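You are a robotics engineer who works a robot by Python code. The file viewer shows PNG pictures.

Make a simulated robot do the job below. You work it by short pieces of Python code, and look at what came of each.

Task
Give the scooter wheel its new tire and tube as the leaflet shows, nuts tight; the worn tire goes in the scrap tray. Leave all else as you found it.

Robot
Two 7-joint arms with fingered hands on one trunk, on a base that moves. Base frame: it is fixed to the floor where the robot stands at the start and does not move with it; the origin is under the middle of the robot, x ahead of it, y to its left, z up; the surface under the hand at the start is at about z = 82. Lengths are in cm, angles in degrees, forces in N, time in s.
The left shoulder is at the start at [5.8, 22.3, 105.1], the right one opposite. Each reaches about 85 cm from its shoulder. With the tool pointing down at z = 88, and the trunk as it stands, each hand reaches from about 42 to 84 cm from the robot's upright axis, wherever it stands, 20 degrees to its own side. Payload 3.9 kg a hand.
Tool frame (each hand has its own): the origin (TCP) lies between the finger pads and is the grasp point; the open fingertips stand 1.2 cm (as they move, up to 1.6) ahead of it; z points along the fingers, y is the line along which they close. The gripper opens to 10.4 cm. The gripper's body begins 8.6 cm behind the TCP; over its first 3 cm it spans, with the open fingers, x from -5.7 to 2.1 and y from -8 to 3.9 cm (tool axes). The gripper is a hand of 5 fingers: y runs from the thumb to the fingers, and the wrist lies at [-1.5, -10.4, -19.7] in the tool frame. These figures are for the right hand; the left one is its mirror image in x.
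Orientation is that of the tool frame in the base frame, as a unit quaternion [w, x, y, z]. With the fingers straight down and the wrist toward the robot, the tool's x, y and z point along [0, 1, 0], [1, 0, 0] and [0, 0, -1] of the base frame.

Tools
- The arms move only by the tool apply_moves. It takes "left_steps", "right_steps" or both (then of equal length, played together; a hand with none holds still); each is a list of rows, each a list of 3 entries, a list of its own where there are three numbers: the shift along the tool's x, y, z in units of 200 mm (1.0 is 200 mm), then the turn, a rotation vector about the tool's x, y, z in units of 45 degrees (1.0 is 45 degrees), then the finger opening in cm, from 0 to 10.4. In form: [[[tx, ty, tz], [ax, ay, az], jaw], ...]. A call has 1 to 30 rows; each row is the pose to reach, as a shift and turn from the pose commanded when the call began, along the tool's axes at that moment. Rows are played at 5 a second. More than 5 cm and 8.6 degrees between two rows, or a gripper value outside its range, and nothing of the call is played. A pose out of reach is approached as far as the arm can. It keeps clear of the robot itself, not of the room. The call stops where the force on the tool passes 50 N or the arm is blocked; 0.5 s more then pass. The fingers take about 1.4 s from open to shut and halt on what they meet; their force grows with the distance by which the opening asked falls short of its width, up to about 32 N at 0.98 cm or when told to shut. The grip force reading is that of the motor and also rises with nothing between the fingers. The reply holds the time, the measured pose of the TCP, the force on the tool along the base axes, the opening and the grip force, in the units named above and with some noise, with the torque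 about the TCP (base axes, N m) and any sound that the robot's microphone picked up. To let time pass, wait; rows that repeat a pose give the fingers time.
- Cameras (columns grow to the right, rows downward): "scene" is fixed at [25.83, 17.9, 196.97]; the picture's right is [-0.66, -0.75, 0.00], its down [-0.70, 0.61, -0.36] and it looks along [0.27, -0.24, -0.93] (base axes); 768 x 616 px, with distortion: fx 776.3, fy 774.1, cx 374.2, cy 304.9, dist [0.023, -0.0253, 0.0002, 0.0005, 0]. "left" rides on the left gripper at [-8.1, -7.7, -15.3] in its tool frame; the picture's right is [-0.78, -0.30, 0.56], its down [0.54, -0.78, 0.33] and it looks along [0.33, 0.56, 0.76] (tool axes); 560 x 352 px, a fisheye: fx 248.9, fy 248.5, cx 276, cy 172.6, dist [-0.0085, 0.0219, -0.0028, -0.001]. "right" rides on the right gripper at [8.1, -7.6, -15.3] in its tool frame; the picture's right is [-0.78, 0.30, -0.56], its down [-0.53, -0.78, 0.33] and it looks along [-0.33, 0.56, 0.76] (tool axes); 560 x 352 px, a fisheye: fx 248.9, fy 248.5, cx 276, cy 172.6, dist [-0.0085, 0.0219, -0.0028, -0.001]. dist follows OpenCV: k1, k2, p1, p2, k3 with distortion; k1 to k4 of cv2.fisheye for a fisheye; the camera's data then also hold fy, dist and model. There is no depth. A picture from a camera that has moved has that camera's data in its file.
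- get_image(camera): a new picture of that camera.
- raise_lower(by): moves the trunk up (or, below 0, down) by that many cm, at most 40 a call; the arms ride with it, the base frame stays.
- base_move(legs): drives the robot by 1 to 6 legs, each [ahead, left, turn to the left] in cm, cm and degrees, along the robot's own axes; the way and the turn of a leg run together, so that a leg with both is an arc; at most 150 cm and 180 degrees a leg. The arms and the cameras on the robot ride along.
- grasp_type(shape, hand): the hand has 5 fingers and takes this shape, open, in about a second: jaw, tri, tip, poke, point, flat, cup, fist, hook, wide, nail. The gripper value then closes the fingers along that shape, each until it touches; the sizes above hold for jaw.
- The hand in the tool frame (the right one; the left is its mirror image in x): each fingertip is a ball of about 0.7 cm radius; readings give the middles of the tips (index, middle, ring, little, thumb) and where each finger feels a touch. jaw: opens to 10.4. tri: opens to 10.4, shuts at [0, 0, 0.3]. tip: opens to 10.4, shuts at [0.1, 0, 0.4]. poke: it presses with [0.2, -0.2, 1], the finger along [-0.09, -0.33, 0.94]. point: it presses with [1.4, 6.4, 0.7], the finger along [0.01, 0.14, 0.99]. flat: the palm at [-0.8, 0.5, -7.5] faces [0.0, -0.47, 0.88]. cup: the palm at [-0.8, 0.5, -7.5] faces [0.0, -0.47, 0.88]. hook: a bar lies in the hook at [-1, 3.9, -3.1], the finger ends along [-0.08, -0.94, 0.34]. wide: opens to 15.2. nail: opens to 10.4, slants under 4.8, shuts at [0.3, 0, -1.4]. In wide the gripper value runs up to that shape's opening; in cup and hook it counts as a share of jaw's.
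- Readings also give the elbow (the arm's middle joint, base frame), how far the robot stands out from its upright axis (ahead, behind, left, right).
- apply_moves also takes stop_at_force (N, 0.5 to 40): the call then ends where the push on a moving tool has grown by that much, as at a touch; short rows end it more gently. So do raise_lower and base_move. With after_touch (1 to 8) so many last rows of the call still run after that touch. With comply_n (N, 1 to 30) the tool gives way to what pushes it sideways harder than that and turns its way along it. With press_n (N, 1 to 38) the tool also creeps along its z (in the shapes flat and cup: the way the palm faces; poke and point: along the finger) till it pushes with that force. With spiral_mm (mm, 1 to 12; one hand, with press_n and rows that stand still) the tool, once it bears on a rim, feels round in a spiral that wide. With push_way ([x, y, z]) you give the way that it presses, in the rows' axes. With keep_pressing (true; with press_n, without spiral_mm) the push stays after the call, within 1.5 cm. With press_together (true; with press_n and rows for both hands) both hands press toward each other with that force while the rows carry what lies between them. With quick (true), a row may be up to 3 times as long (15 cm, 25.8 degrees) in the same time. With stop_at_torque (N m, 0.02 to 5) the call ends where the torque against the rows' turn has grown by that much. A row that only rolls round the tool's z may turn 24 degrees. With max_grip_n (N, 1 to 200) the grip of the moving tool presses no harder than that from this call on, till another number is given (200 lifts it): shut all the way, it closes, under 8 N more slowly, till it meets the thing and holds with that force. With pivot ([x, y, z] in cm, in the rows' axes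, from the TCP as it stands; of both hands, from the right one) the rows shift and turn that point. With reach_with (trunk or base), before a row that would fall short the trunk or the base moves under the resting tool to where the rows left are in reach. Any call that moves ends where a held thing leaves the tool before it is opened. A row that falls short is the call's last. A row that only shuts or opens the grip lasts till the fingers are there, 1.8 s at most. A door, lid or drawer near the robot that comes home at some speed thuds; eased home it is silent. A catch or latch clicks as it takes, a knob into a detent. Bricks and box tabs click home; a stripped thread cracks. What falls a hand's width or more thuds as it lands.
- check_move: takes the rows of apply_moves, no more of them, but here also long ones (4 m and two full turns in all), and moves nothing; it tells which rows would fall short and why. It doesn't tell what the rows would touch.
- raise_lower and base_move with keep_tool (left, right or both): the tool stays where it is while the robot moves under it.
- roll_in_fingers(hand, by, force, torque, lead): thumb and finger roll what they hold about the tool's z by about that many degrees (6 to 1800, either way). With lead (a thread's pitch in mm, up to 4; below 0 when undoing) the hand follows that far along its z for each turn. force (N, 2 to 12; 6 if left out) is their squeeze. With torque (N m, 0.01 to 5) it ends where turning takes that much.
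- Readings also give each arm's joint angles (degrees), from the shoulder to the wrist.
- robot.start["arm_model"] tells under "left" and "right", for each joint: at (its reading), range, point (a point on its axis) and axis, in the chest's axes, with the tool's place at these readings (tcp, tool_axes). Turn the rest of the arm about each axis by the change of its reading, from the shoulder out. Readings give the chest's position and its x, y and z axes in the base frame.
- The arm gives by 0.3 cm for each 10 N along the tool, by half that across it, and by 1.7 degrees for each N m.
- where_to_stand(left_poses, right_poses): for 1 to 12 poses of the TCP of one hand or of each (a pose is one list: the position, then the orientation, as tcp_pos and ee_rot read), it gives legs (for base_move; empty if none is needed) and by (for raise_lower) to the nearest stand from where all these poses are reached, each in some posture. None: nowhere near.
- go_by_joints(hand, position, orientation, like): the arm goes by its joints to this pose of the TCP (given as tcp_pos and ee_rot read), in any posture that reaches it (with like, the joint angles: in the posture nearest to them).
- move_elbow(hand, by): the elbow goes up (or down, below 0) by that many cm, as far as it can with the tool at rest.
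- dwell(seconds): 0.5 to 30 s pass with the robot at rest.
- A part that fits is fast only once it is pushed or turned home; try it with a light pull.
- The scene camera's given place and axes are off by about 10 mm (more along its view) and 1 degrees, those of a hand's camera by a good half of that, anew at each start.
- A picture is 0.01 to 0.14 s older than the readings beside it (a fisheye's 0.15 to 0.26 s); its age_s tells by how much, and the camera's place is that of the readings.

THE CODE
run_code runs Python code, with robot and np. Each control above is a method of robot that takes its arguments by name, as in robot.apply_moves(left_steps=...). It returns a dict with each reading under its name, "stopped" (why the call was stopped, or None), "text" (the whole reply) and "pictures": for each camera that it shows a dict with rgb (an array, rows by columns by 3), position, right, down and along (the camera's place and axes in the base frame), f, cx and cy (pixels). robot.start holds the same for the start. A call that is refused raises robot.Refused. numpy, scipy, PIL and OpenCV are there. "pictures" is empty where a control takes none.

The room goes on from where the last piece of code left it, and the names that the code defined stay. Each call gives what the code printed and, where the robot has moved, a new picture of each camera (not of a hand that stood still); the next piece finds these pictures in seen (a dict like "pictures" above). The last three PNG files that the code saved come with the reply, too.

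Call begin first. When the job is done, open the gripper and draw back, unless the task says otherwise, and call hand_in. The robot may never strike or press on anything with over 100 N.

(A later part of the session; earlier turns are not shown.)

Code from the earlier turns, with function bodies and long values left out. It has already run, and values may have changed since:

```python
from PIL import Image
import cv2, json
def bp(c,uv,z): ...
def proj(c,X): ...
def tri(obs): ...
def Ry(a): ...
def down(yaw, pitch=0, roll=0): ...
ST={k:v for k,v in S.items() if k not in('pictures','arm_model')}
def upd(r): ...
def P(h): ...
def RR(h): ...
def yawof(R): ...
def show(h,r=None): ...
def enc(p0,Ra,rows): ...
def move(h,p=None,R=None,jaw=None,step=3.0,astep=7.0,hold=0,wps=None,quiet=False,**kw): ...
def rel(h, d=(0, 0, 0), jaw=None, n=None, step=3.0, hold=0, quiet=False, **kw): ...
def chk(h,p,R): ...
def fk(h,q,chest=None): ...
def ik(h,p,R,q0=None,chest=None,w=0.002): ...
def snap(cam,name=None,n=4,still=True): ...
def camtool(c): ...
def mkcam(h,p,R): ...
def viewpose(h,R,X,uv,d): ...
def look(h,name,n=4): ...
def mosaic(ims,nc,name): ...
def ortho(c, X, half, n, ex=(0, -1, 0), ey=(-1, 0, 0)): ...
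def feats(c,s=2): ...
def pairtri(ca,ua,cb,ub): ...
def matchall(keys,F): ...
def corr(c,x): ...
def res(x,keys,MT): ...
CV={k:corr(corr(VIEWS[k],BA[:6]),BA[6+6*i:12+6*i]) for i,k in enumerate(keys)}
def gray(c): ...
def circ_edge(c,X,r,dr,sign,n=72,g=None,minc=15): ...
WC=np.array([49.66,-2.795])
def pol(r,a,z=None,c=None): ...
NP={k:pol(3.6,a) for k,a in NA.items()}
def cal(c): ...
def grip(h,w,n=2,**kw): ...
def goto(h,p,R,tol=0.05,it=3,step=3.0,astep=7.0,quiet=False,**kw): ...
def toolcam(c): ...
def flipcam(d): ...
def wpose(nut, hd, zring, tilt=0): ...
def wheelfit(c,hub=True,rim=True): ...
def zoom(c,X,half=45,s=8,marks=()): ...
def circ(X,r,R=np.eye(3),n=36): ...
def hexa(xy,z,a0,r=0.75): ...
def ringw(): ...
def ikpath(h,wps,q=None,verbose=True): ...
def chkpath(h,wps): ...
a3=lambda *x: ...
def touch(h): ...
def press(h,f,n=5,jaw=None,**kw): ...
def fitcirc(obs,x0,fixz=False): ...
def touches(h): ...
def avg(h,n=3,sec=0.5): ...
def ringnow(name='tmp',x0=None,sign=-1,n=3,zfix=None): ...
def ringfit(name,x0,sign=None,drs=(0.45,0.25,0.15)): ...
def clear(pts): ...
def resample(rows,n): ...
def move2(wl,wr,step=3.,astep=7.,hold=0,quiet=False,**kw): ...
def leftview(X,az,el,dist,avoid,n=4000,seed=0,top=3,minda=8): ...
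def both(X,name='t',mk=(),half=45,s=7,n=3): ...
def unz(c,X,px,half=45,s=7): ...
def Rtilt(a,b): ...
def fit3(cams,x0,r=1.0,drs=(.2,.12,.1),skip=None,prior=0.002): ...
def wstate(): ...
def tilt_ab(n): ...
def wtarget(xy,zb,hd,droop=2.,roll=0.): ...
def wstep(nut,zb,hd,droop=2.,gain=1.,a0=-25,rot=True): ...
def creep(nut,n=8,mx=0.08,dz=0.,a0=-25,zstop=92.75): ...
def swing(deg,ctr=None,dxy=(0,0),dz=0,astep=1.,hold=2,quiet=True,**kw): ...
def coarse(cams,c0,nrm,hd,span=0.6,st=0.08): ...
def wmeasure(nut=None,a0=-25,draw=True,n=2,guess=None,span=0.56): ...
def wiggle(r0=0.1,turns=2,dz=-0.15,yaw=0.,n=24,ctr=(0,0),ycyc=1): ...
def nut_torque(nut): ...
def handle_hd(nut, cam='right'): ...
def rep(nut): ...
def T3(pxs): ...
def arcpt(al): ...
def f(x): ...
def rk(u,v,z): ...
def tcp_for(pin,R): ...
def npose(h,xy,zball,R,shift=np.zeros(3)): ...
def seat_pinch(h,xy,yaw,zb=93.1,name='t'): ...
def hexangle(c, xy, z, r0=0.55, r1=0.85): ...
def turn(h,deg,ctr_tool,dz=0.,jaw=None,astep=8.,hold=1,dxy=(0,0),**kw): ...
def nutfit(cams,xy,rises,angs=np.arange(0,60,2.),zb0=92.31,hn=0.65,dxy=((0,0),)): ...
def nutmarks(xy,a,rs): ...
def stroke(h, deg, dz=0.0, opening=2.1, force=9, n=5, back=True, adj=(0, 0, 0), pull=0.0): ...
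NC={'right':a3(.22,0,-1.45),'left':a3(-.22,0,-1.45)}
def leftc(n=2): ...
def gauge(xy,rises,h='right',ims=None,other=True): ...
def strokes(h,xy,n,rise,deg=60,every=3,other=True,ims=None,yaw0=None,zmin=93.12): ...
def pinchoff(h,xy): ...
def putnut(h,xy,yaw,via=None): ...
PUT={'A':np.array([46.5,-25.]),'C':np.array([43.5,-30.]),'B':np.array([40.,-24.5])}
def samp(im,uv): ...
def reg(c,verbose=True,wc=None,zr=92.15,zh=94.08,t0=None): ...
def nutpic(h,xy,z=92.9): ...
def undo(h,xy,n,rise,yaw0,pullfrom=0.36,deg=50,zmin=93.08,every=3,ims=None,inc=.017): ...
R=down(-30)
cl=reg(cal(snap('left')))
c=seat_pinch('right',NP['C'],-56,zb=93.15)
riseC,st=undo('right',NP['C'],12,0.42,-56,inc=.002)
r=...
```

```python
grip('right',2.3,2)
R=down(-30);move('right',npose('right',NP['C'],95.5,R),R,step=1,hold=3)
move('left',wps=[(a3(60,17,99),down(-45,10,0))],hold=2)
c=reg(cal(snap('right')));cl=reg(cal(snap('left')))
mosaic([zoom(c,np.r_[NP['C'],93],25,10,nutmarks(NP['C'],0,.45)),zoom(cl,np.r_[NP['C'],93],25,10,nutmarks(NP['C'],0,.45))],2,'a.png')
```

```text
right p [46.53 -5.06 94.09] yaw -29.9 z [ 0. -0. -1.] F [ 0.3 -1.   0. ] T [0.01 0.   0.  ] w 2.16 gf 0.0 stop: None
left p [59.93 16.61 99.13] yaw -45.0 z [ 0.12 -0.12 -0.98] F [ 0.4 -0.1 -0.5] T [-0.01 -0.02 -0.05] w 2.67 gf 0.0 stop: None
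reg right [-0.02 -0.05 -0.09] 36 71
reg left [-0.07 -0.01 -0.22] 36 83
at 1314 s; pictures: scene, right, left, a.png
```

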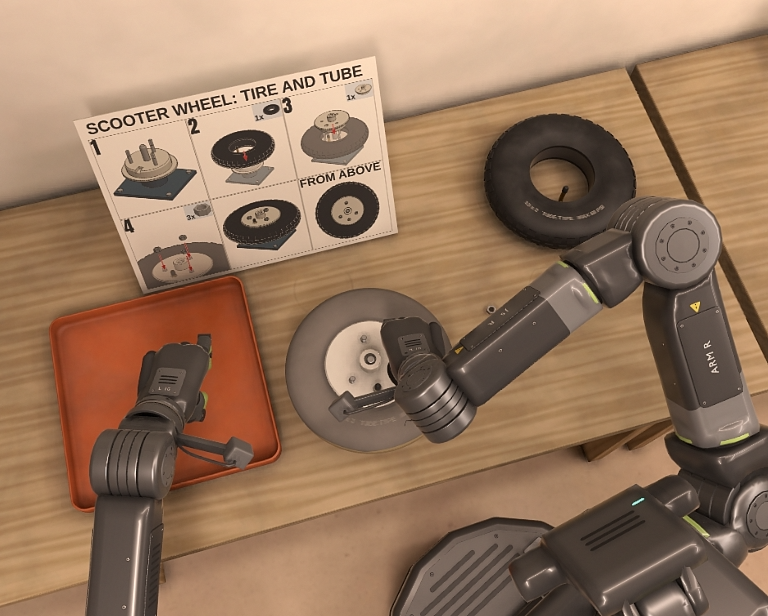

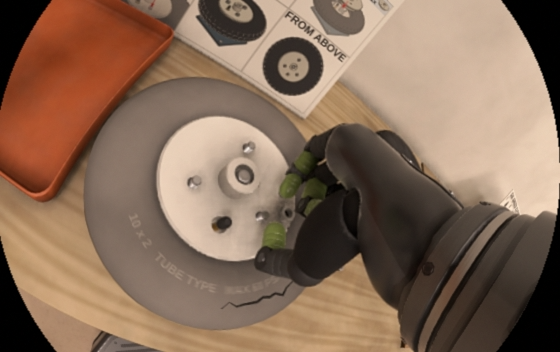

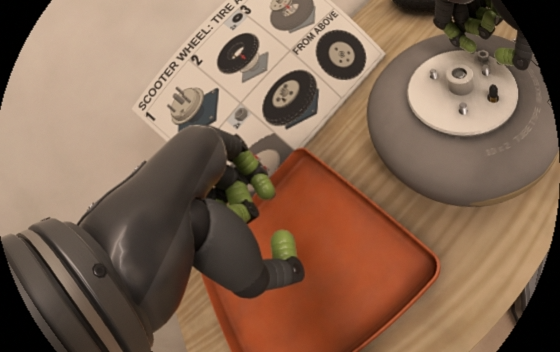

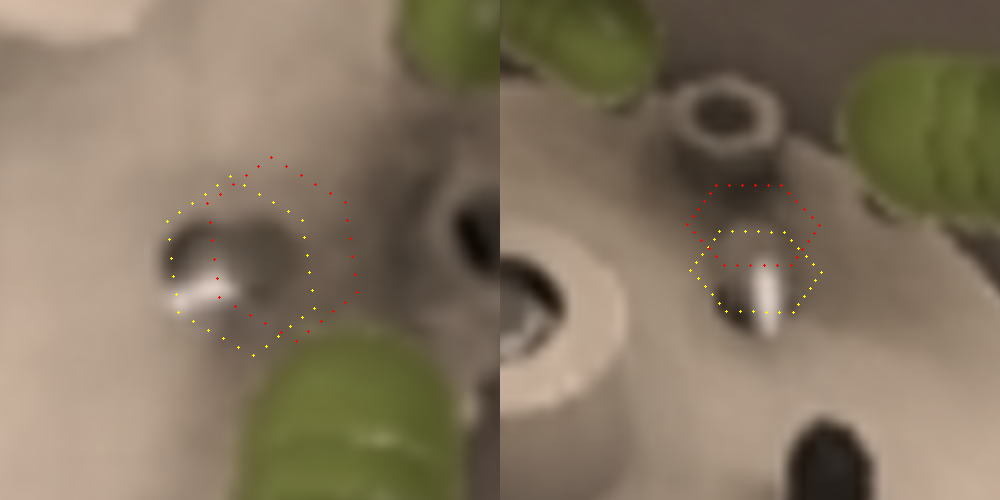

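```python
Xc=np.r_[NP['C'],93];n0=bp(cl,unz(cl,Xc,(223,115),25,10),92.95);print(n0)
R=down(-30);move('right',npose('right',n0[:2]+[.8,-1.4],96.5,R),R,step=1,hold=3)
c=reg(cal(snap('right')));cl=reg(cal(snap('left')))
def findnut(cams,xy,zs,span=.5):
    # dark bore in the top face
    x=np.r_[xy[:2],zs+.65,.38]
    for dr in(.3,.18):
        x,e=fitcirc([(c,circ_edge(c,x[:3],.38,dr,1,36,minc=8)) for c in cams],x,True)
    t=np.arange(0,60,2.);best=[]
    for a in t:
        sc=0
        for c in cams:
            g=gray(c);ang=np.radians(a+30+60*np.arange(6));nr=np.c_[np.cos(ang),np.sin(ang),0*ang];tg=np.c_[-np.sin(ang),np.cos(ang),0*ang]
            for s_ in(-.25,-.12,0,.12,.25):
                sc+=np.abs(samp(g,proj(c,x[:3]+nr*.72+tg*s_))-samp(g,proj(c,x[:3]+nr*.58+tg*s_))).sum()
        best.append(sc)
    return x,t[np.argmax(best)]
x,a=findnut([c],n0,92.31);print(x,a,np.linalg.norm(x[:2]-WC))
im=[ortho(k,x[:3],1.5,360).copy() for k in(c,cl)]
for i in im:
    for v in hexa(x[:2],0,a): cv2.circle(i,(int(180-(v[1]-x[1])*120),int(180-(v[0]-x[0])*120)),1,(255,0,0),-1)
mosaic(im,2,'a.png')
```

```text
[46.9  -7.33 92.95]
right p [47.49 -8.92 94.93] yaw -29.8 z [ 0. -0. -1.] F [0.  0.  0.7] T [-0.05  0.02  0.  ] w 2.16 gf 0.0 stop: None
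reg right [-0.1  -0.19 -0.04] 36 94
reg left [-0.1  -0.07 -0.23] 35 94
[46.81 -7.33 92.96  0.42] 30.0 5.353051483550831
at 1316 s; pictures: scene, right, a.png
```

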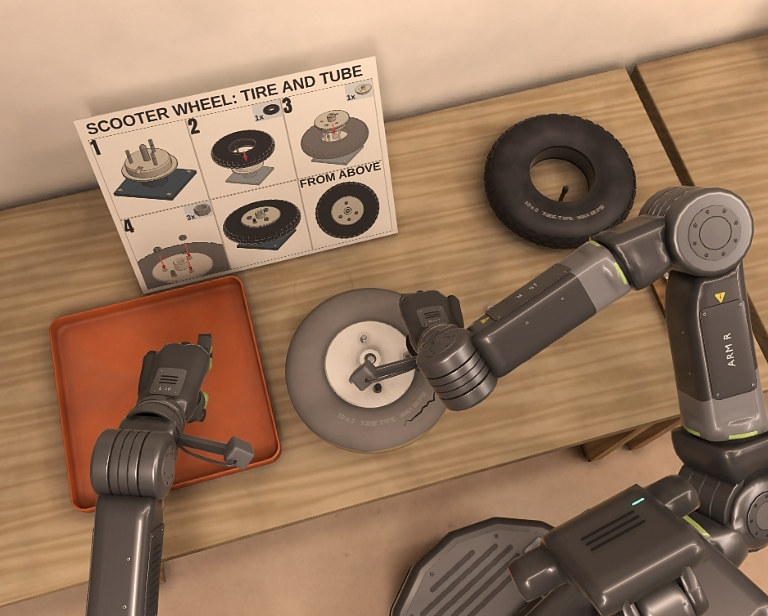

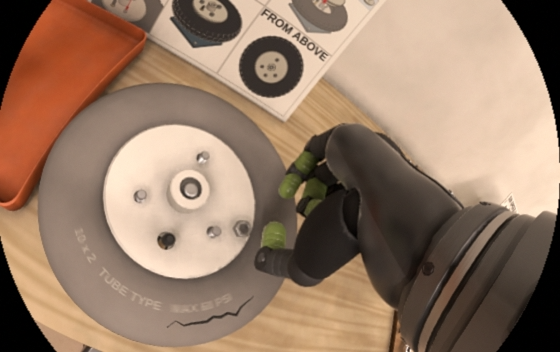

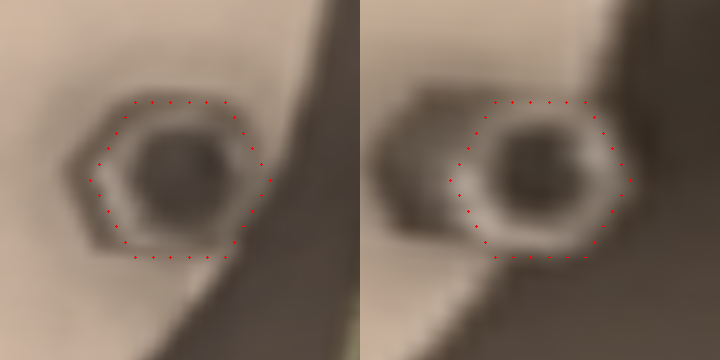

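```python
NC['right']=a3(.27,-.02,-1.45);grip('right',2.5,1)
c=seat_pinch('right',x[:2],-3,zb=93.3)
off=pinchoff('right',x[:2]);rel('right',[-off[0]*.6,-off[1]*.6,-.1],hold=2,quiet=True)
press('right',2.5,5);print(pinchoff('right',x[:2]))
press('right',2.5,6,jaw=0,max_grip_n=5)
r=rel('right',[0,0,2.5],step=.5,hold=2);print(touch('right'))
c=cal(snap('right'));Image.fromarray(zoom(c,P('right')+RR('right')@NC['right'],25,10)).save('b.png')
if not r['stopped'] and ST['right_gripper_width']>.6:
    putnut('right',PUT['C'],15,via=[(a3(46,-16,96),down(5))]);print(ST['right_joint angles'])
```

```text
pinch to go [-0.12  0.24 -0.08] shift [ 0.1  -0.16 -0.05] [-0.07, 0.28, 0.15]
right p [46.75 -7.45 91.74] yaw -2.9 z [-0.  0. -1.] F [0.2 0.7 3.8] T [ 0.02 -0.06  0.02] w 2.56 gf 0.0 stop: None
right_touch: [[0.67, 1.58, -0.78], -, -, -, -]
[ 0.    0.03 93.16]
right p [46.74 -7.55 91.6 ] yaw -2.9 z [-0. -0. -1.] F [0.7 0.4 1.1] T [-0.01  0.01 -0.03] w 1.5 gf 5.7 stop: None
right_touch: [[0.6, 1.37, -1.08], -, -, -, [0.19, -0.46, -1.41]]
right p [46.81 -7.47 94.01] yaw -2.8 z [-0. -0. -1.] F [ 0.6  0.5 -0.1] T [ 0.01 -0.03 -0.03] w 1.22 gf 5.1 stop: None
right_touch: [[0.03, 0.81, -0.97], -, -, -, [0.12, -0.51, -0.97]]
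right p [ 43.65 -30.2   81.45] yaw 15.1 z [-0.  0. -1.] F [0.8 0.  2.4] T [0.   0.01 0.  ] w 1.23 gf 4.8 stop: None
right_touch: [[-0.04, 0.82, -1.01], -, -, -, [0.16, -0.52, -0.99]]
[122.0, 84.7, -103.8, 130.8, 75.4, -62.3, 35.4]
at 1339 s; pictures: scene, right, b.png, a.png
```

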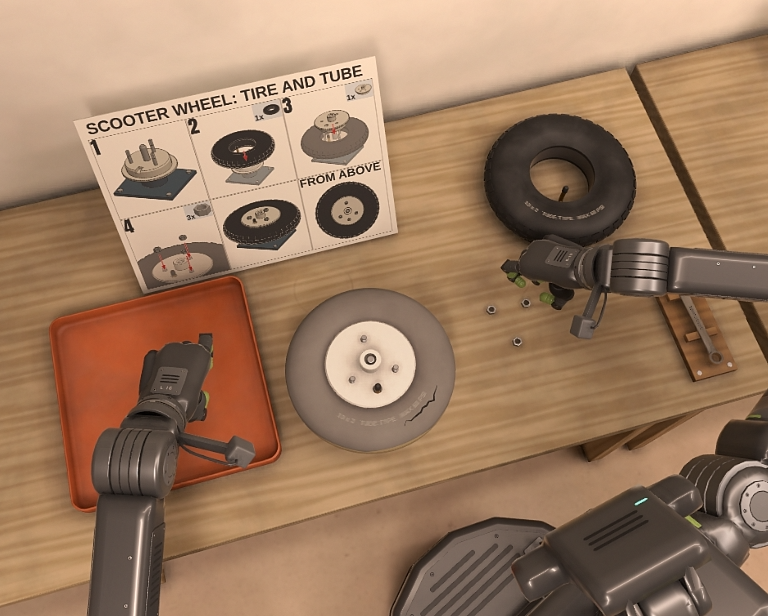

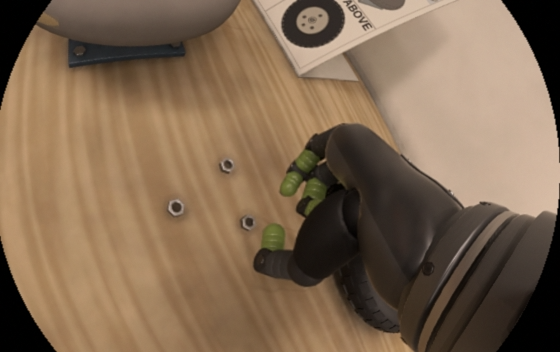

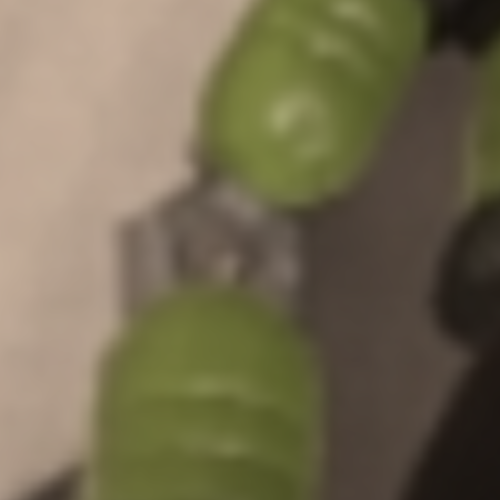

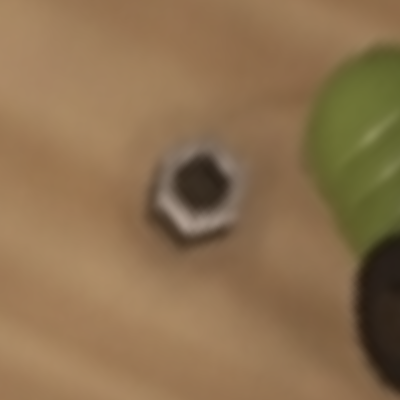

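```python
move('right',a3(47,-20,99),down(12))
upd(robot.grasp_type(shape='tri',hand='right'));grip('right',4.2,3,max_grip_n=200);print(ST['right_fingertips'])
NC['right']=a3(-.03,-.1,.35);R=down(12)
move('right',npose('right',WC,98,R),R,hold=2);c=reg(cal(look('right','m0')))
move('right',npose('right',WC,95.6,R,c['shift']),R,step=.8,hold=3);c=reg(cal(look('right','m1')))
move('right',npose('right',WC,93.5,R,c['shift']),R,step=.3,hold=3,stop_at_force=3);print(touch('right'))
cr,cl=both(np.r_[WC,93],'m2',half=60,s=5);print(pinchoff('right',WC),ST['right_joint angles'])
```

```text
right p [ 46.86 -19.97  98.84] yaw 12.0 z [ 0.  0. -1.] F [-0.8 -0.8  0.6] T [ 0.04 -0.04  0.02] w 2.52 gf 0.0 stop: None
[[0.79, 2.6, 0.43], [-0.96, 2.78, 0.34], [-2.52, -0.77, -5.68], [-3.61, -0.73, -6.09], [-0.01, -2.89, 0.29]]
right p [49.71 -2.63 98.31] yaw 12.0 z [ 0.  0. -1.] F [ 0.9 -0.2 -0.9] T [ 0.02 -0.02  0.  ] w 4.24 gf 0.1 stop: None
reg right [ 0.1  -0.18  0.01] 36 80
right p [49.59 -2.72 95.96] yaw 11.9 z [ 0.   -0.01 -1.  ] F [-0.1  0.4  0.7] T [ 0.01 -0.03 -0.01] w 4.24 gf 0.0 stop: None
reg right [ 0.1  -0.14 -0.08] 34 69
right p [49.64 -2.68 93.93] yaw 12.0 z [-0. -0. -1.] F [ 0.3  0.  -0.5] T [ 0.    0.01 -0.01] w 4.24 gf 0.0 stop: None
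no touch
[-0.02 -0.04 93.57] [125.4, 28.4, -96.4, 113.1, 75.6, -76.0, 76.5]
at 1351 s; pictures: scene, right, a.png
```

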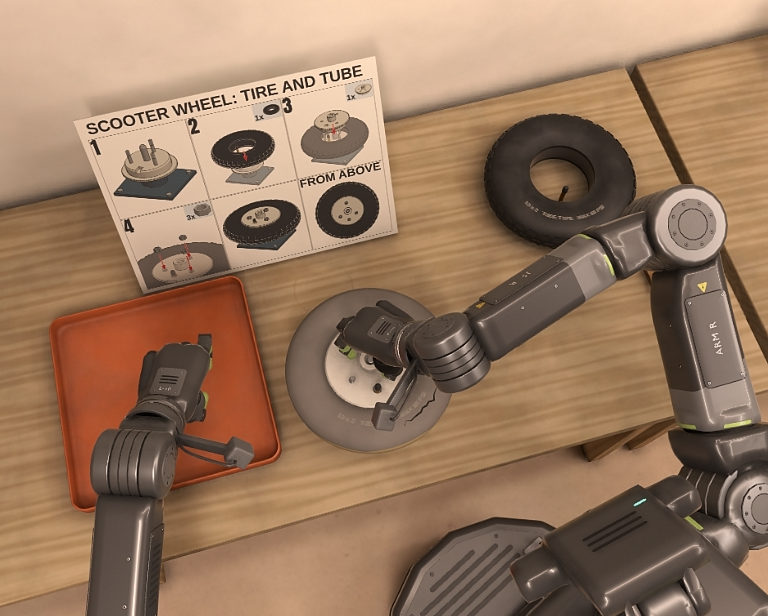

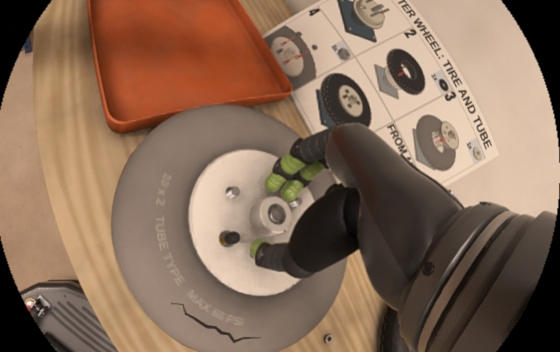

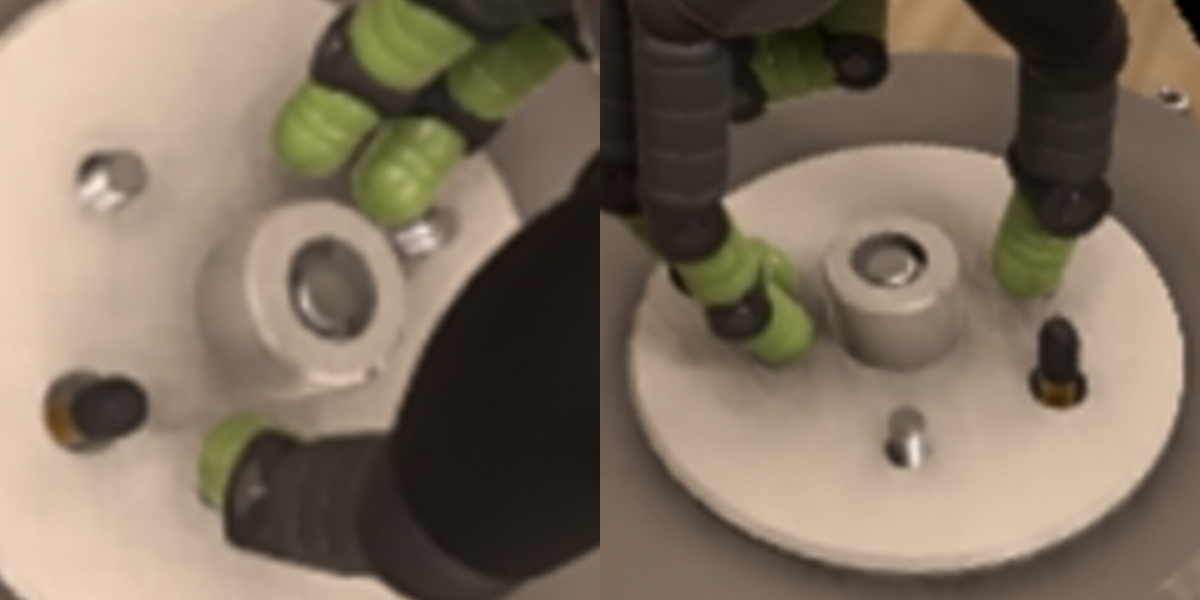

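```python
rel('right',[0,0,-.18],hold=2,stop_at_force=3,quiet=True)
grip('right',0,4,max_grip_n=7);grip('right',0,3,max_grip_n=16);a=avg('right',2);show('right');print(a)
RIM_GRASP=(P('right'),RR('right'))
for dz in(.5,.7,1.0,1.5):
    r=rel('right',[0,0,dz],step=.25,hold=2,stop_at_force=9);print(ST['right_mean force'],touch('right'))
    if r['stopped']: break
cr,cl=both(np.r_[WC,94.5],'m3',half=75,s=4)
```

```text
right p [49.58 -2.49 93.67] yaw 11.9 z [ 0. -0. -1.] F [0.4 2.8 1.7] T [-0.03 -0.05 -0.04] w 1.68 gf 16.3 stop: None
{'F': array([0.81, 2.32, 1.79]), 'T': array([-0.01, -0.07, -0.04]), 'touch': [array([0.83, 1.  , 0.45]), array([-0.51,  1.35,  1.1 ]), None, None, array([ 0.11, -1.36,  0.22])], 'tips': array([[ 0.84,  1.08,  0.27],
       [-0.89,  1.52,  0.42],
       [-2.45, -0.4 , -6.65],
       [-3.58, -0.68, -7.04],
       [ 0.1 , -1.44,  0.2 ]])}
right p [49.64 -2.55 94.03] yaw 12.0 z [ 0. -0. -1.] F [ 0.   0.3 -3.8] T [ 0.03 -0.02 -0.01] w 1.45 gf 15.8 stop: None
[0.74, 0.61, -3.72] right_touch: [[0.82, 0.93, 0.47], [-0.57, 1.36, 0.99], -, -, [-0.01, -1.34, 0.21]]
right p [49.73 -2.61 94.9 ] yaw 11.9 z [ 0. -0. -1.] F [ 1.5  0.4 -4.7] T [ 0.02 -0.05 -0.04] w 1.37 gf 15.2 stop: None
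[0.66, 0.2, -3.28] right_touch: [[0.89, 0.86, 0.38], [-0.64, 1.44, 0.99], -, -, [0.07, -1.29, 0.24]]
right p [49.7  -2.64 95.96] yaw 12.0 z [-0. -0. -1.] F [ 0.5  0.1 -2.3] T [ 0.02  0.   -0.02] w 1.43 gf 16.3 stop: None
[0.79, -0.31, -3.04] right_touch: [[0.97, 0.86, 0.47], [-0.59, 1.33, 1.0], -, -, [0.09, -1.32, 0.31]]
right p [49.62 -2.7  97.57] yaw 12.0 z [ 0. -0. -1.] F [ 0.4  0.3 -4.8] T [ 0.01 -0.03 -0.02] w 1.43 gf 16.1 stop: None
[1.51, 0.6, -3.41] right_touch: [[0.92, 0.92, 0.42], [-0.65, 1.38, 1.05], -, -, [0.09, -1.33, 0.33]]
at 1361 s; pictures: scene, right, a.png
```

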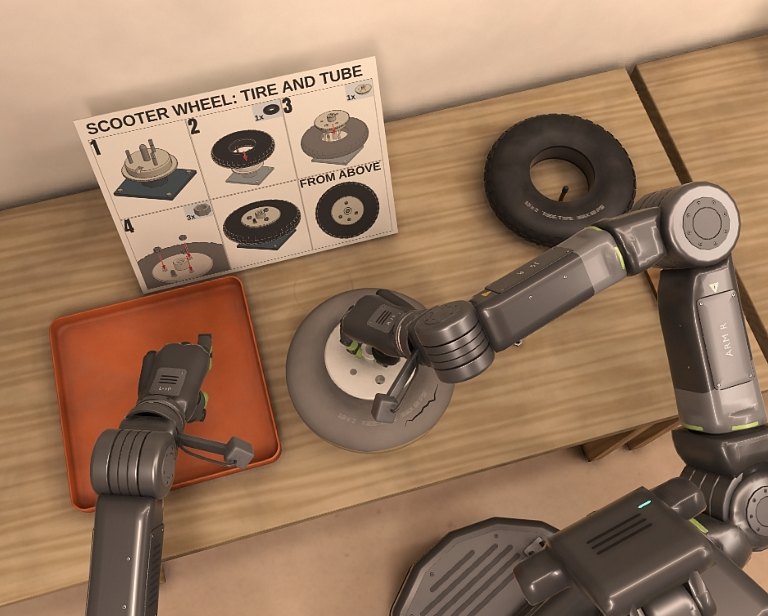

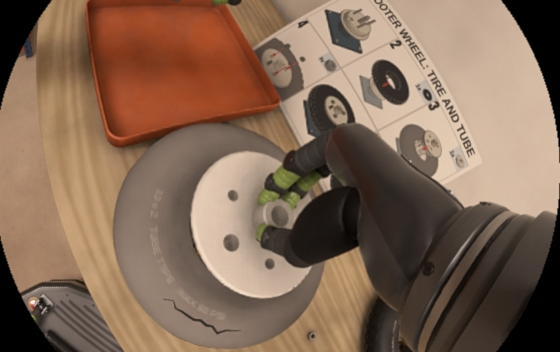

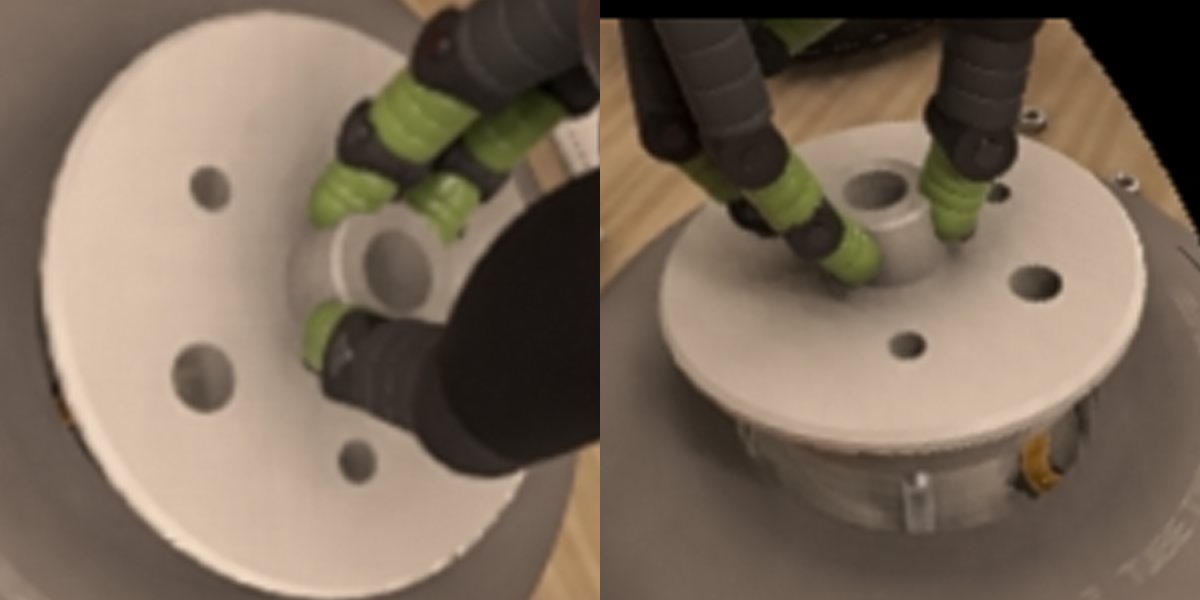

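```python
r=rel('right',[0,0,2.8],step=.4,hold=2,stop_at_force=5);print(ST['right_mean force'],touch('right'))
cr,cl=both(np.r_[WC,96],'m4',half=75,s=4);Image.open('a.png').save('b.png')
if not r['stopped']:
    RIMPUT=np.array([55.3,-24.3])
    r=move('right',wps=[(a3(53,-15,100.4),down(12)),(np.r_[RIMPUT,99],down(12)),(np.r_[RIMPUT,88.5],down(12))],step=1.5,hold=2);print(touch('right'))
    r=rel('right',[0,0,-5],step=.25,stop_at_force=4);print(avg('right',2)['F'])
```

```text
right p [ 49.71  -2.66 100.16] yaw 12.0 z [-0. -0. -1.] F [-0.1  0.  -2.2] T [0.   0.02 0.  ] w 1.44 gf 16.5 stop: None
[-0.16, -0.33, -2.62] right_touch: [[0.81, 0.94, 0.39], [-0.55, 1.24, 1.03], -, -, [-0.04, -1.28, 0.31]]
right p [ 55.28 -24.21  88.65] yaw 12.0 z [-0. -0. -1.] F [ 0.9  0.2 -2.7] T [ 0.   -0.04  0.  ] w 1.46 gf 16.4 stop: None
right_touch: [[0.71, 0.99, 0.38], [-0.59, 1.21, 1.05], -, -, [0.01, -1.34, 0.35]]
right p [ 55.25 -24.14  86.23] yaw 12.0 z [ 0. -0. -1.] F [ 0.8 -0.7 -1.6] T [-0.05 -0.06  0.01] w 1.57 gf 15.9 stop: stopped in row 13 (right hand): the force on the tool changed by as much as was asked; the commanded pose now lies on the row's line, as far along as the tool got
[ 0.07 -0.28 -2.01]
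at 1374 s; pictures: scene, right, a.png, b.png
```

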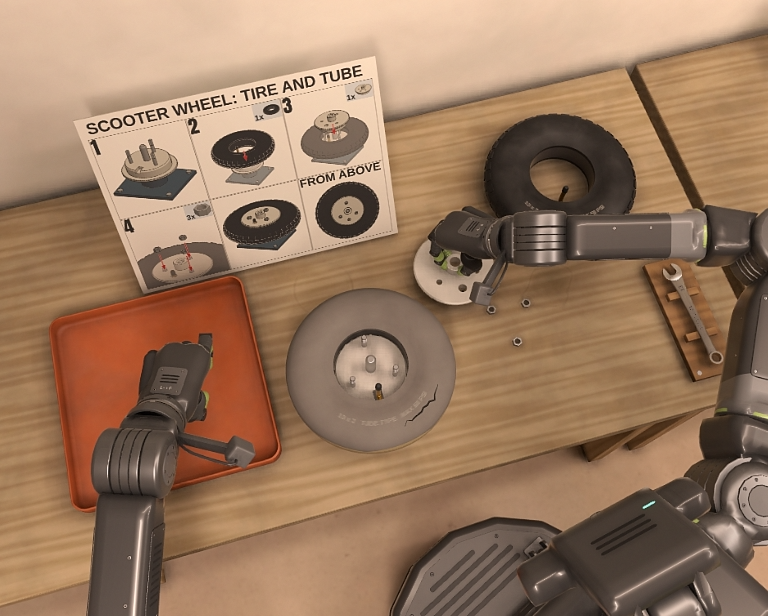

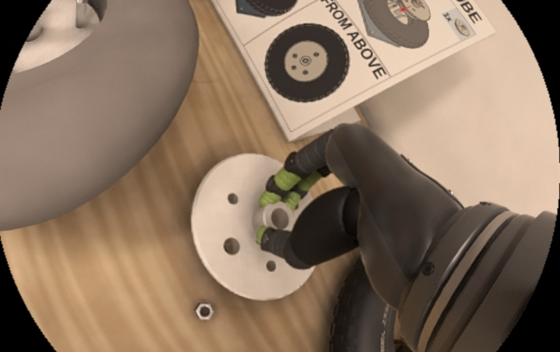

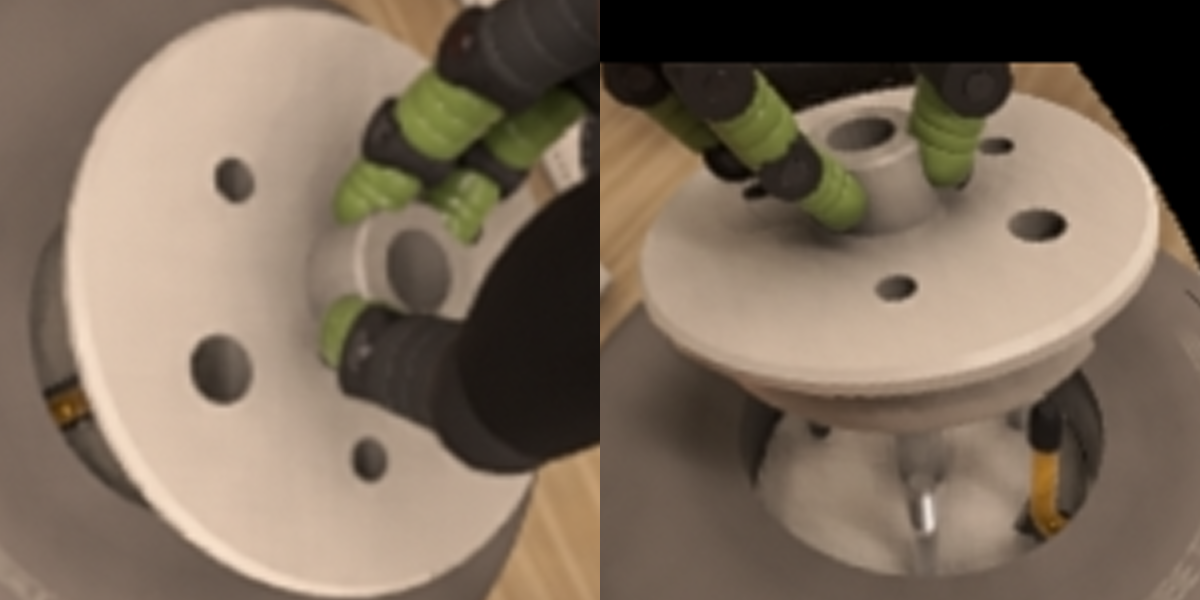

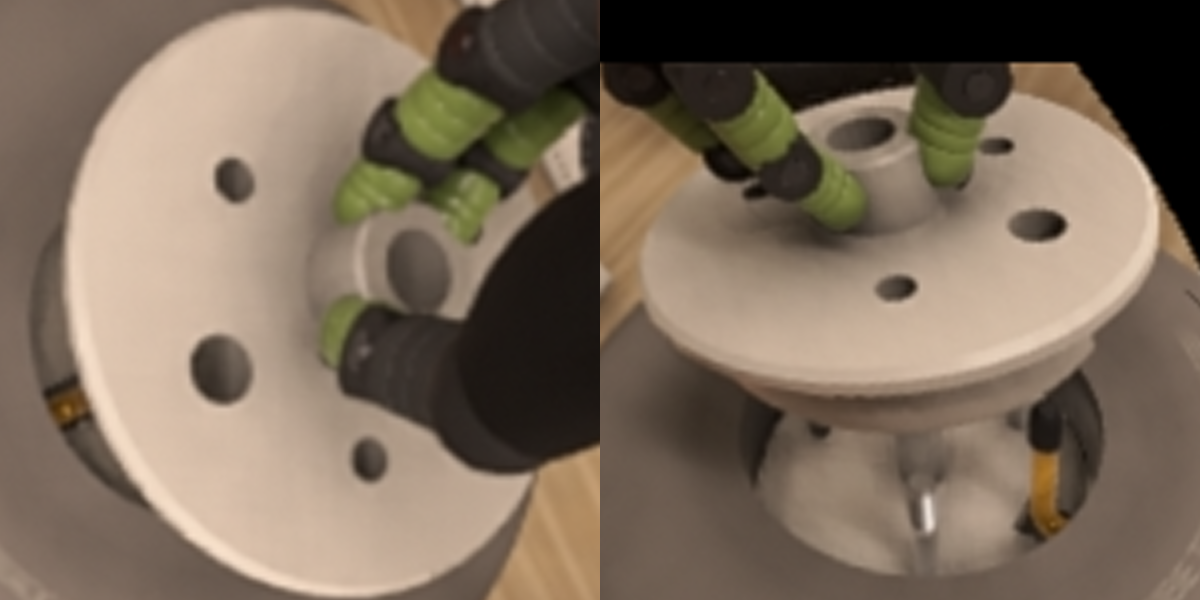

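```python
rel('right',[0,0,-.25],step=.12,hold=2);print(ST['right_mean force'])
grip('right',4.6,3,max_grip_n=200);show('right');RIM_PUT=(P('right'),RR('right'))
rel('right',[0,0,6],step=1.5)
ok=[]
for i,(yaw,pit,rol,uv,d) in enumerate([(30,0,0,(150,210),24),(0,0,0,(150,110),27),(0,20,0,(190,250),26),(55,0,0,(150,170),25)]):
    R=down(yaw,pit,rol);p=viewpose('right',R,np.r_[WC,91.5],uv,d)
    if i==0: move('right',np.r_[P('right')[:2],p[2]],quiet=True)
    move('right',p,R,quiet=True);CV['o%d'%i]=cal(look('right','o%d'%i));ok.append('o%d'%i)
CV['ol']=cal(snap('left','ol'))
mosaic([zoom(CV[k],np.r_[WC,91],65,3) for k in ok+['ol']],3,'a.png');print(ST['right_joint angles'])
```

```text
right p [ 55.3  -24.31  86.19] yaw 12.2 z [ 0.01 -0.   -1.  ] F [0.2 0.5 1.6] T [ 0.   -0.14  0.01] w 1.51 gf 16.1 stop: None
[-1.77, 0.18, 1.59]
right p [ 55.27 -24.03  86.04] yaw 12.2 z [ 0.01 -0.   -1.  ] F [0.4 0.5 0.1] T [-0.02  0.02  0.03] w 4.61 gf 0.1 stop: None
right p [ 55.27 -24.21  91.72] yaw 12.0 z [ 0.01 -0.   -1.  ] F [0.1 0.1 0.3] T [-0.02  0.    0.07] w 4.61 gf 0.0 stop: None
[117.2, 37.5, -86.1, 86.5, 105.1, -67.3, -4.2]
at 1391 s; pictures: scene, right, a.png
```

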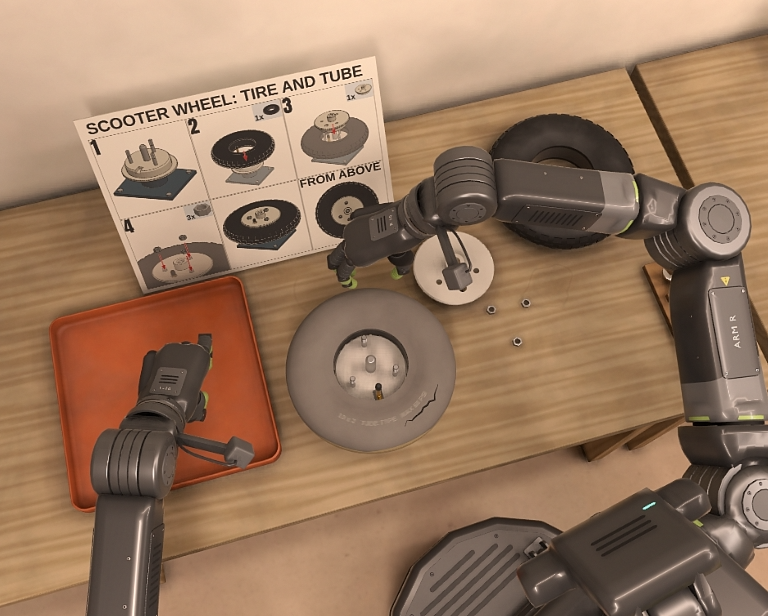

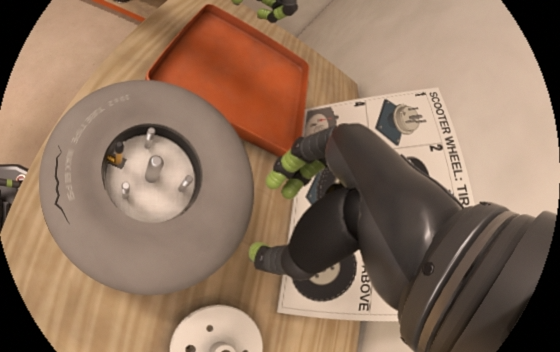

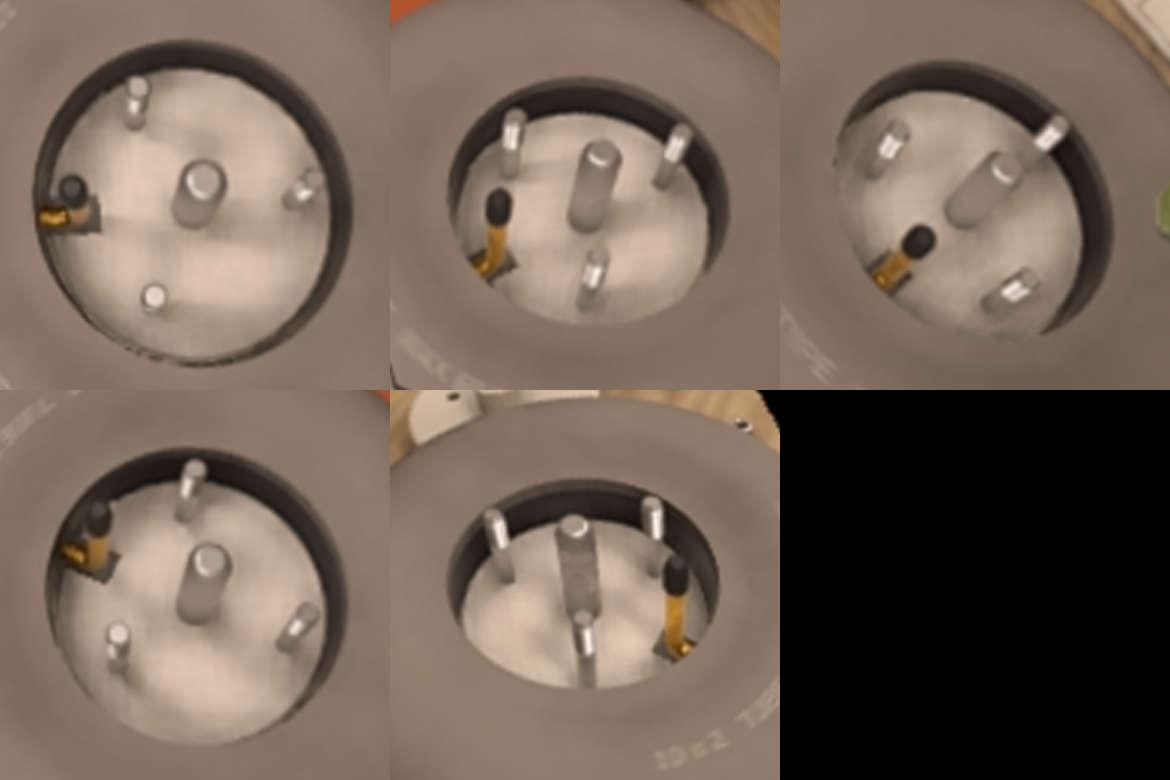

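```python
OK_=[CV[k] for k in ok+['ol']];Xo=np.r_[WC,91]
def T5(pxs):
    o=[]
    for i,(c,p) in enumerate(zip(OK_,pxs)):
        if p is not None: o.append((c,unz(c,Xo,(p[0]-390*(i%3),p[1]-390*(i//3)),65,3)))
    X,e=tri(o);d=X[:2]-WC;print(X,'r %.2f az %.1f'%(np.linalg.norm(d),np.degrees(np.arctan2(d[1],d[0]))),e);return X
VC0=T5([(72,188),(499,200),(921,238),(99,513),(676,567)])
T5([(203,178),(603,153),(1003,167),(209,558),(574,526)]);T5([(138,86),(515,117),(899,128),(196,468),(584,619)]);T5([(154,297),(598,258),(1027,278),(119,633),(653,504)])
T5([(100,216),(512,254),(908,270),(112,565),(660,648)])
x=np.r_[WC,91.8,5.2]
for dr in(.5,.3): x,e=fitcirc([(c,circ_edge(c,x[:3],x[3],dr,1,72)) for c in OK_[:1]+OK_[3:4]],x);print('tire hole',x,e)
y=np.r_[WC,89.85,5.0]
for dr in(.5,.3): y,e=fitcirc([(c,circ_edge(c,y[:3],y[3],dr,-1,72,minc=50)) for c in OK_[:4]],y);print('drum',y,e)
NT=a3(55,-47.5,86.5);tk=[]
for i,(yaw,pit,rol,uv,d) in enumerate([(10,0,0,(150,200),26),(-20,0,0,(150,130),28),(-10,20,0,(180,250),27),(20,0,0,(130,250),27)]):
    R=down(yaw,pit,rol);p=viewpose('right',R,NT,uv,d);q,e=ik('right',p,R);print(p,e)
    if e>1.5: continue
    if not tk: move('right',a3(55,-30,99),down(20),quiet=True)
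    move('right',p,R,quiet=True);CV['nt%d'%i]=cal(look('right','nt%d'%i));tk.append('nt%d'%i)
mosaic([np.clip(zoom(CV[k],NT,75,3)*1.5,0,255).astype(np.uint8) for k in tk],4,'a.png');print(ST['right_joint angles'],tk)
```

```text
[46.16 -1.25 93.56] r 3.83 az 156.2 [0.12, 0.1, 0.19, 0.05, 0.16]
[49.7  -2.86 93.78] r 0.08 az -59.3 [0.1, 0.13, 0.22, 0.04, 0.2]
[49.42  0.71 93.05] r 3.51 az 93.9 [0.1, 0.08, 0.15, 0.03, 0.12]
[46.76 -4.95 93.01] r 3.61 az -143.3 [0.15, 0.08, 0.19, 0.03, 0.15]
[46.72 -1.54 89.44] r 3.19 az 156.8 [0.09, 0.17, 0.22, 0.21, 0.16]
tire hole [49.65 -2.86 91.18  5.39] 0.021986544341230818
tire hole [49.65 -2.86 91.2   5.39] 0.02129865685221244
drum [49.71 -2.83 89.36  5.05] 0.04151702173363159
drum [49.72 -2.83 89.36  5.04] 0.04273444573661589
[ 57.46 -56.16  96.4 ] 0.0006283502432332348
[ 45.51 -57.98  95.63] 0.001469325959361871
[ 53.99 -51.08  98.18] 0.0005827189897110079
[ 63.68 -53.2   98.25] 0.0067958805879333745
[115.3, 51.0, -83.6, 32.1, 102.8, -78.1, -38.9] ['nt0', 'nt1', 'nt2', 'nt3']
at 1402 s; pictures: scene, right, a.png
```

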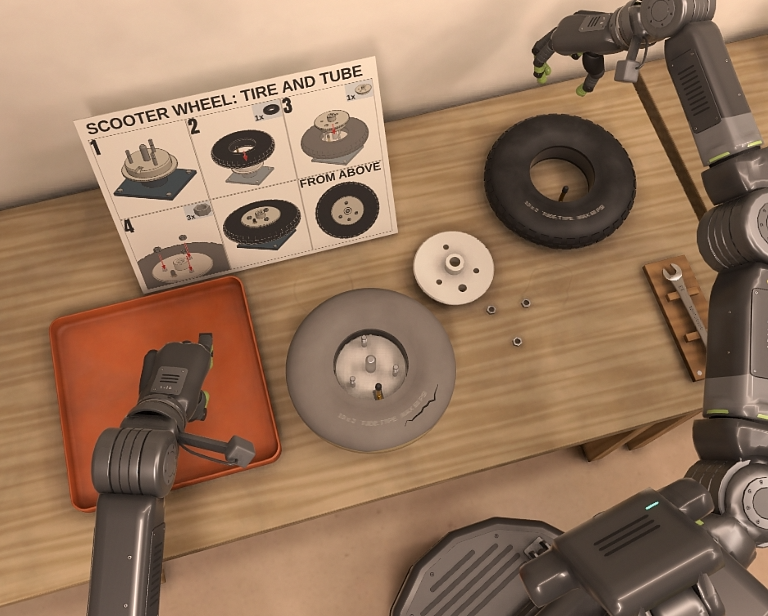

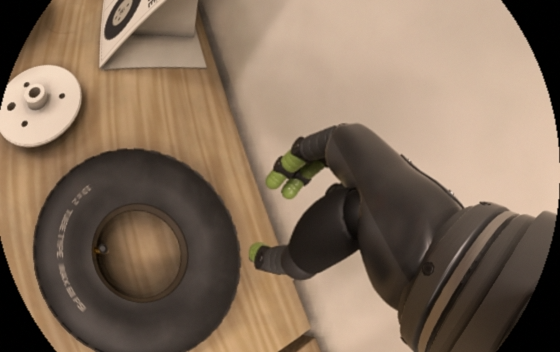

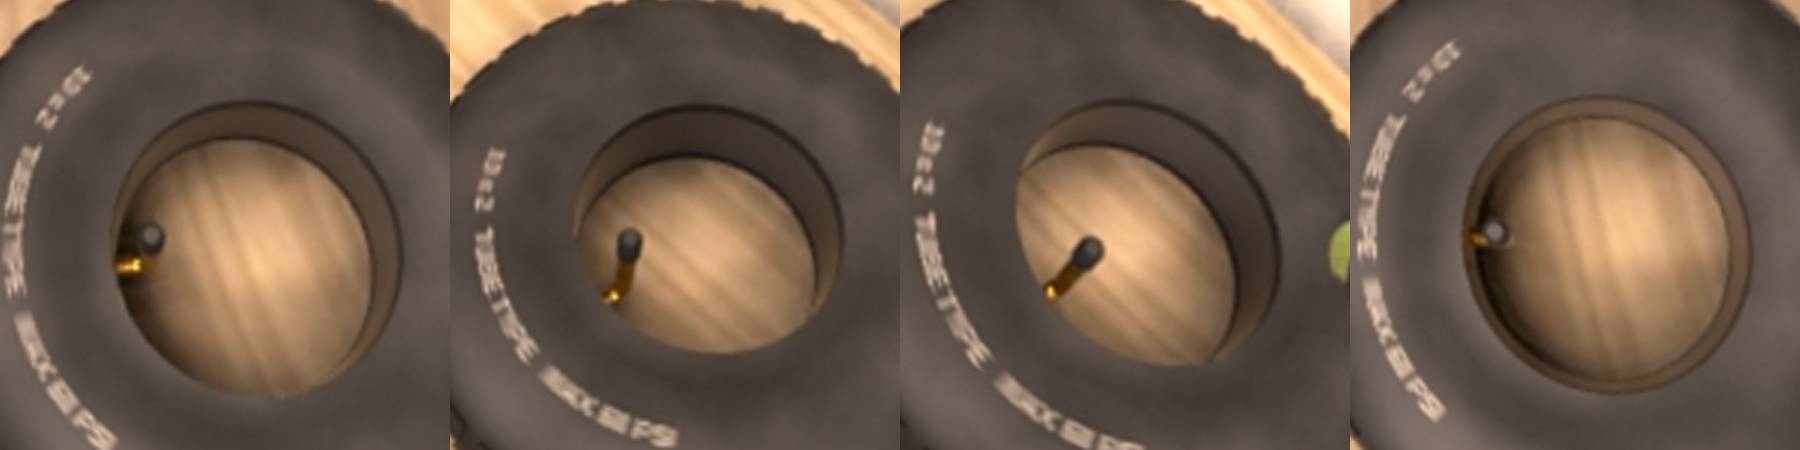

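```python
move('right',a3(54,-36,101),down(20))
TK=[CV[k] for k in tk]
NV,e=tri([(c,unz(c,NT,(p[0]-450*i,p[1]),75,3)) for i,(c,p) in enumerate(zip(TK,[(151,236),(631,238),(1090,247),(1495,231)]))]);print(NV,e)
NB,e=tri([(c,unz(c,NT,(p[0]-450*i,p[1]),75,3)) for i,(c,p) in enumerate(zip(TK,[(135,265),(614,296),(1052,291),(1478,240)]))]);print(NB,e)
c=TK[3];X=bp(c,unz(c,NT,(1607-1350,245),75,3),86.5);print(X)
y=np.r_[X[:2],82.9,5.25]
for dr in(.8,.4,.3): y,e=fitcirc([(c,circ_edge(c,y[:3],y[3],dr,-1,72,minc=25)) for c in (TK[0],TK[3])],y,dr==.8);print('low edge',y,e)
x=np.r_[y[:2],86.7,5.35]
for dr in(.4,.3): x,e=fitcirc([(c,circ_edge(c,x[:3],x[3],dr,1,72,minc=5)) for c in TK],x);print('top edge',x,e)
o=np.r_[y[:2],85,12.7]
for dr in(.8,.4): o,e=fitcirc([(c,circ_edge(c,o[:3],o[3],dr,1,120,minc=25)) for c in (TK[0],TK[3])],o,True);print('outer',o,e)
NTC=(x[:2]+y[:2])/2;d=NV[:2]-NTC;print(NTC,np.linalg.norm(d),np.degrees(np.arctan2(d[1],d[0])))
mosaic([np.clip(zoom(c,NT,75,3,[(circ(x[:3],x[3],n=72),(0,170,0)),(circ(y[:3],y[3],n=72),(170,0,0))])*1.5,0,255).astype(np.uint8) for c in TK[1::2]],2,'a.png')
```

```text
right p [ 53.86 -35.89 101.04] yaw 19.8 z [ 0.    0.01 -1.  ] F [-0.6  0.  -0.1] T [0.   0.02 0.03] w 4.61 gf 0.0 stop: None
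[ 52.7  -46.01  88.7 ] [0.15, 0.21, 0.15, 0.0]
[ 52.   -45.7   85.68] [0.15, 0.18, 0.15, 0.19]
[ 55.45 -48.72  86.5 ]
low edge [ 55.64 -48.82  82.9    5.06] 0.06555562230622325
low edge [ 55.95 -48.8   82.15   4.97] 0.029415981870207997
low edge [ 55.63 -48.7   81.94   5.35] 0.01118417321827625
top edge [ 55.55 -48.72  86.88   5.31] 0.050515002165675504
top edge [ 55.55 -48.72  86.89   5.3 ] 0.04390017079359687
outer [ 55.58 -48.72  85.    12.55] 0.036370343292388085
outer [ 55.58 -48.72  85.    12.55] 0.03480978423064052
[ 55.59 -48.71] 3.9594707754526577 136.95928748542977
at 1405 s; pictures: scene, right, a.png
```

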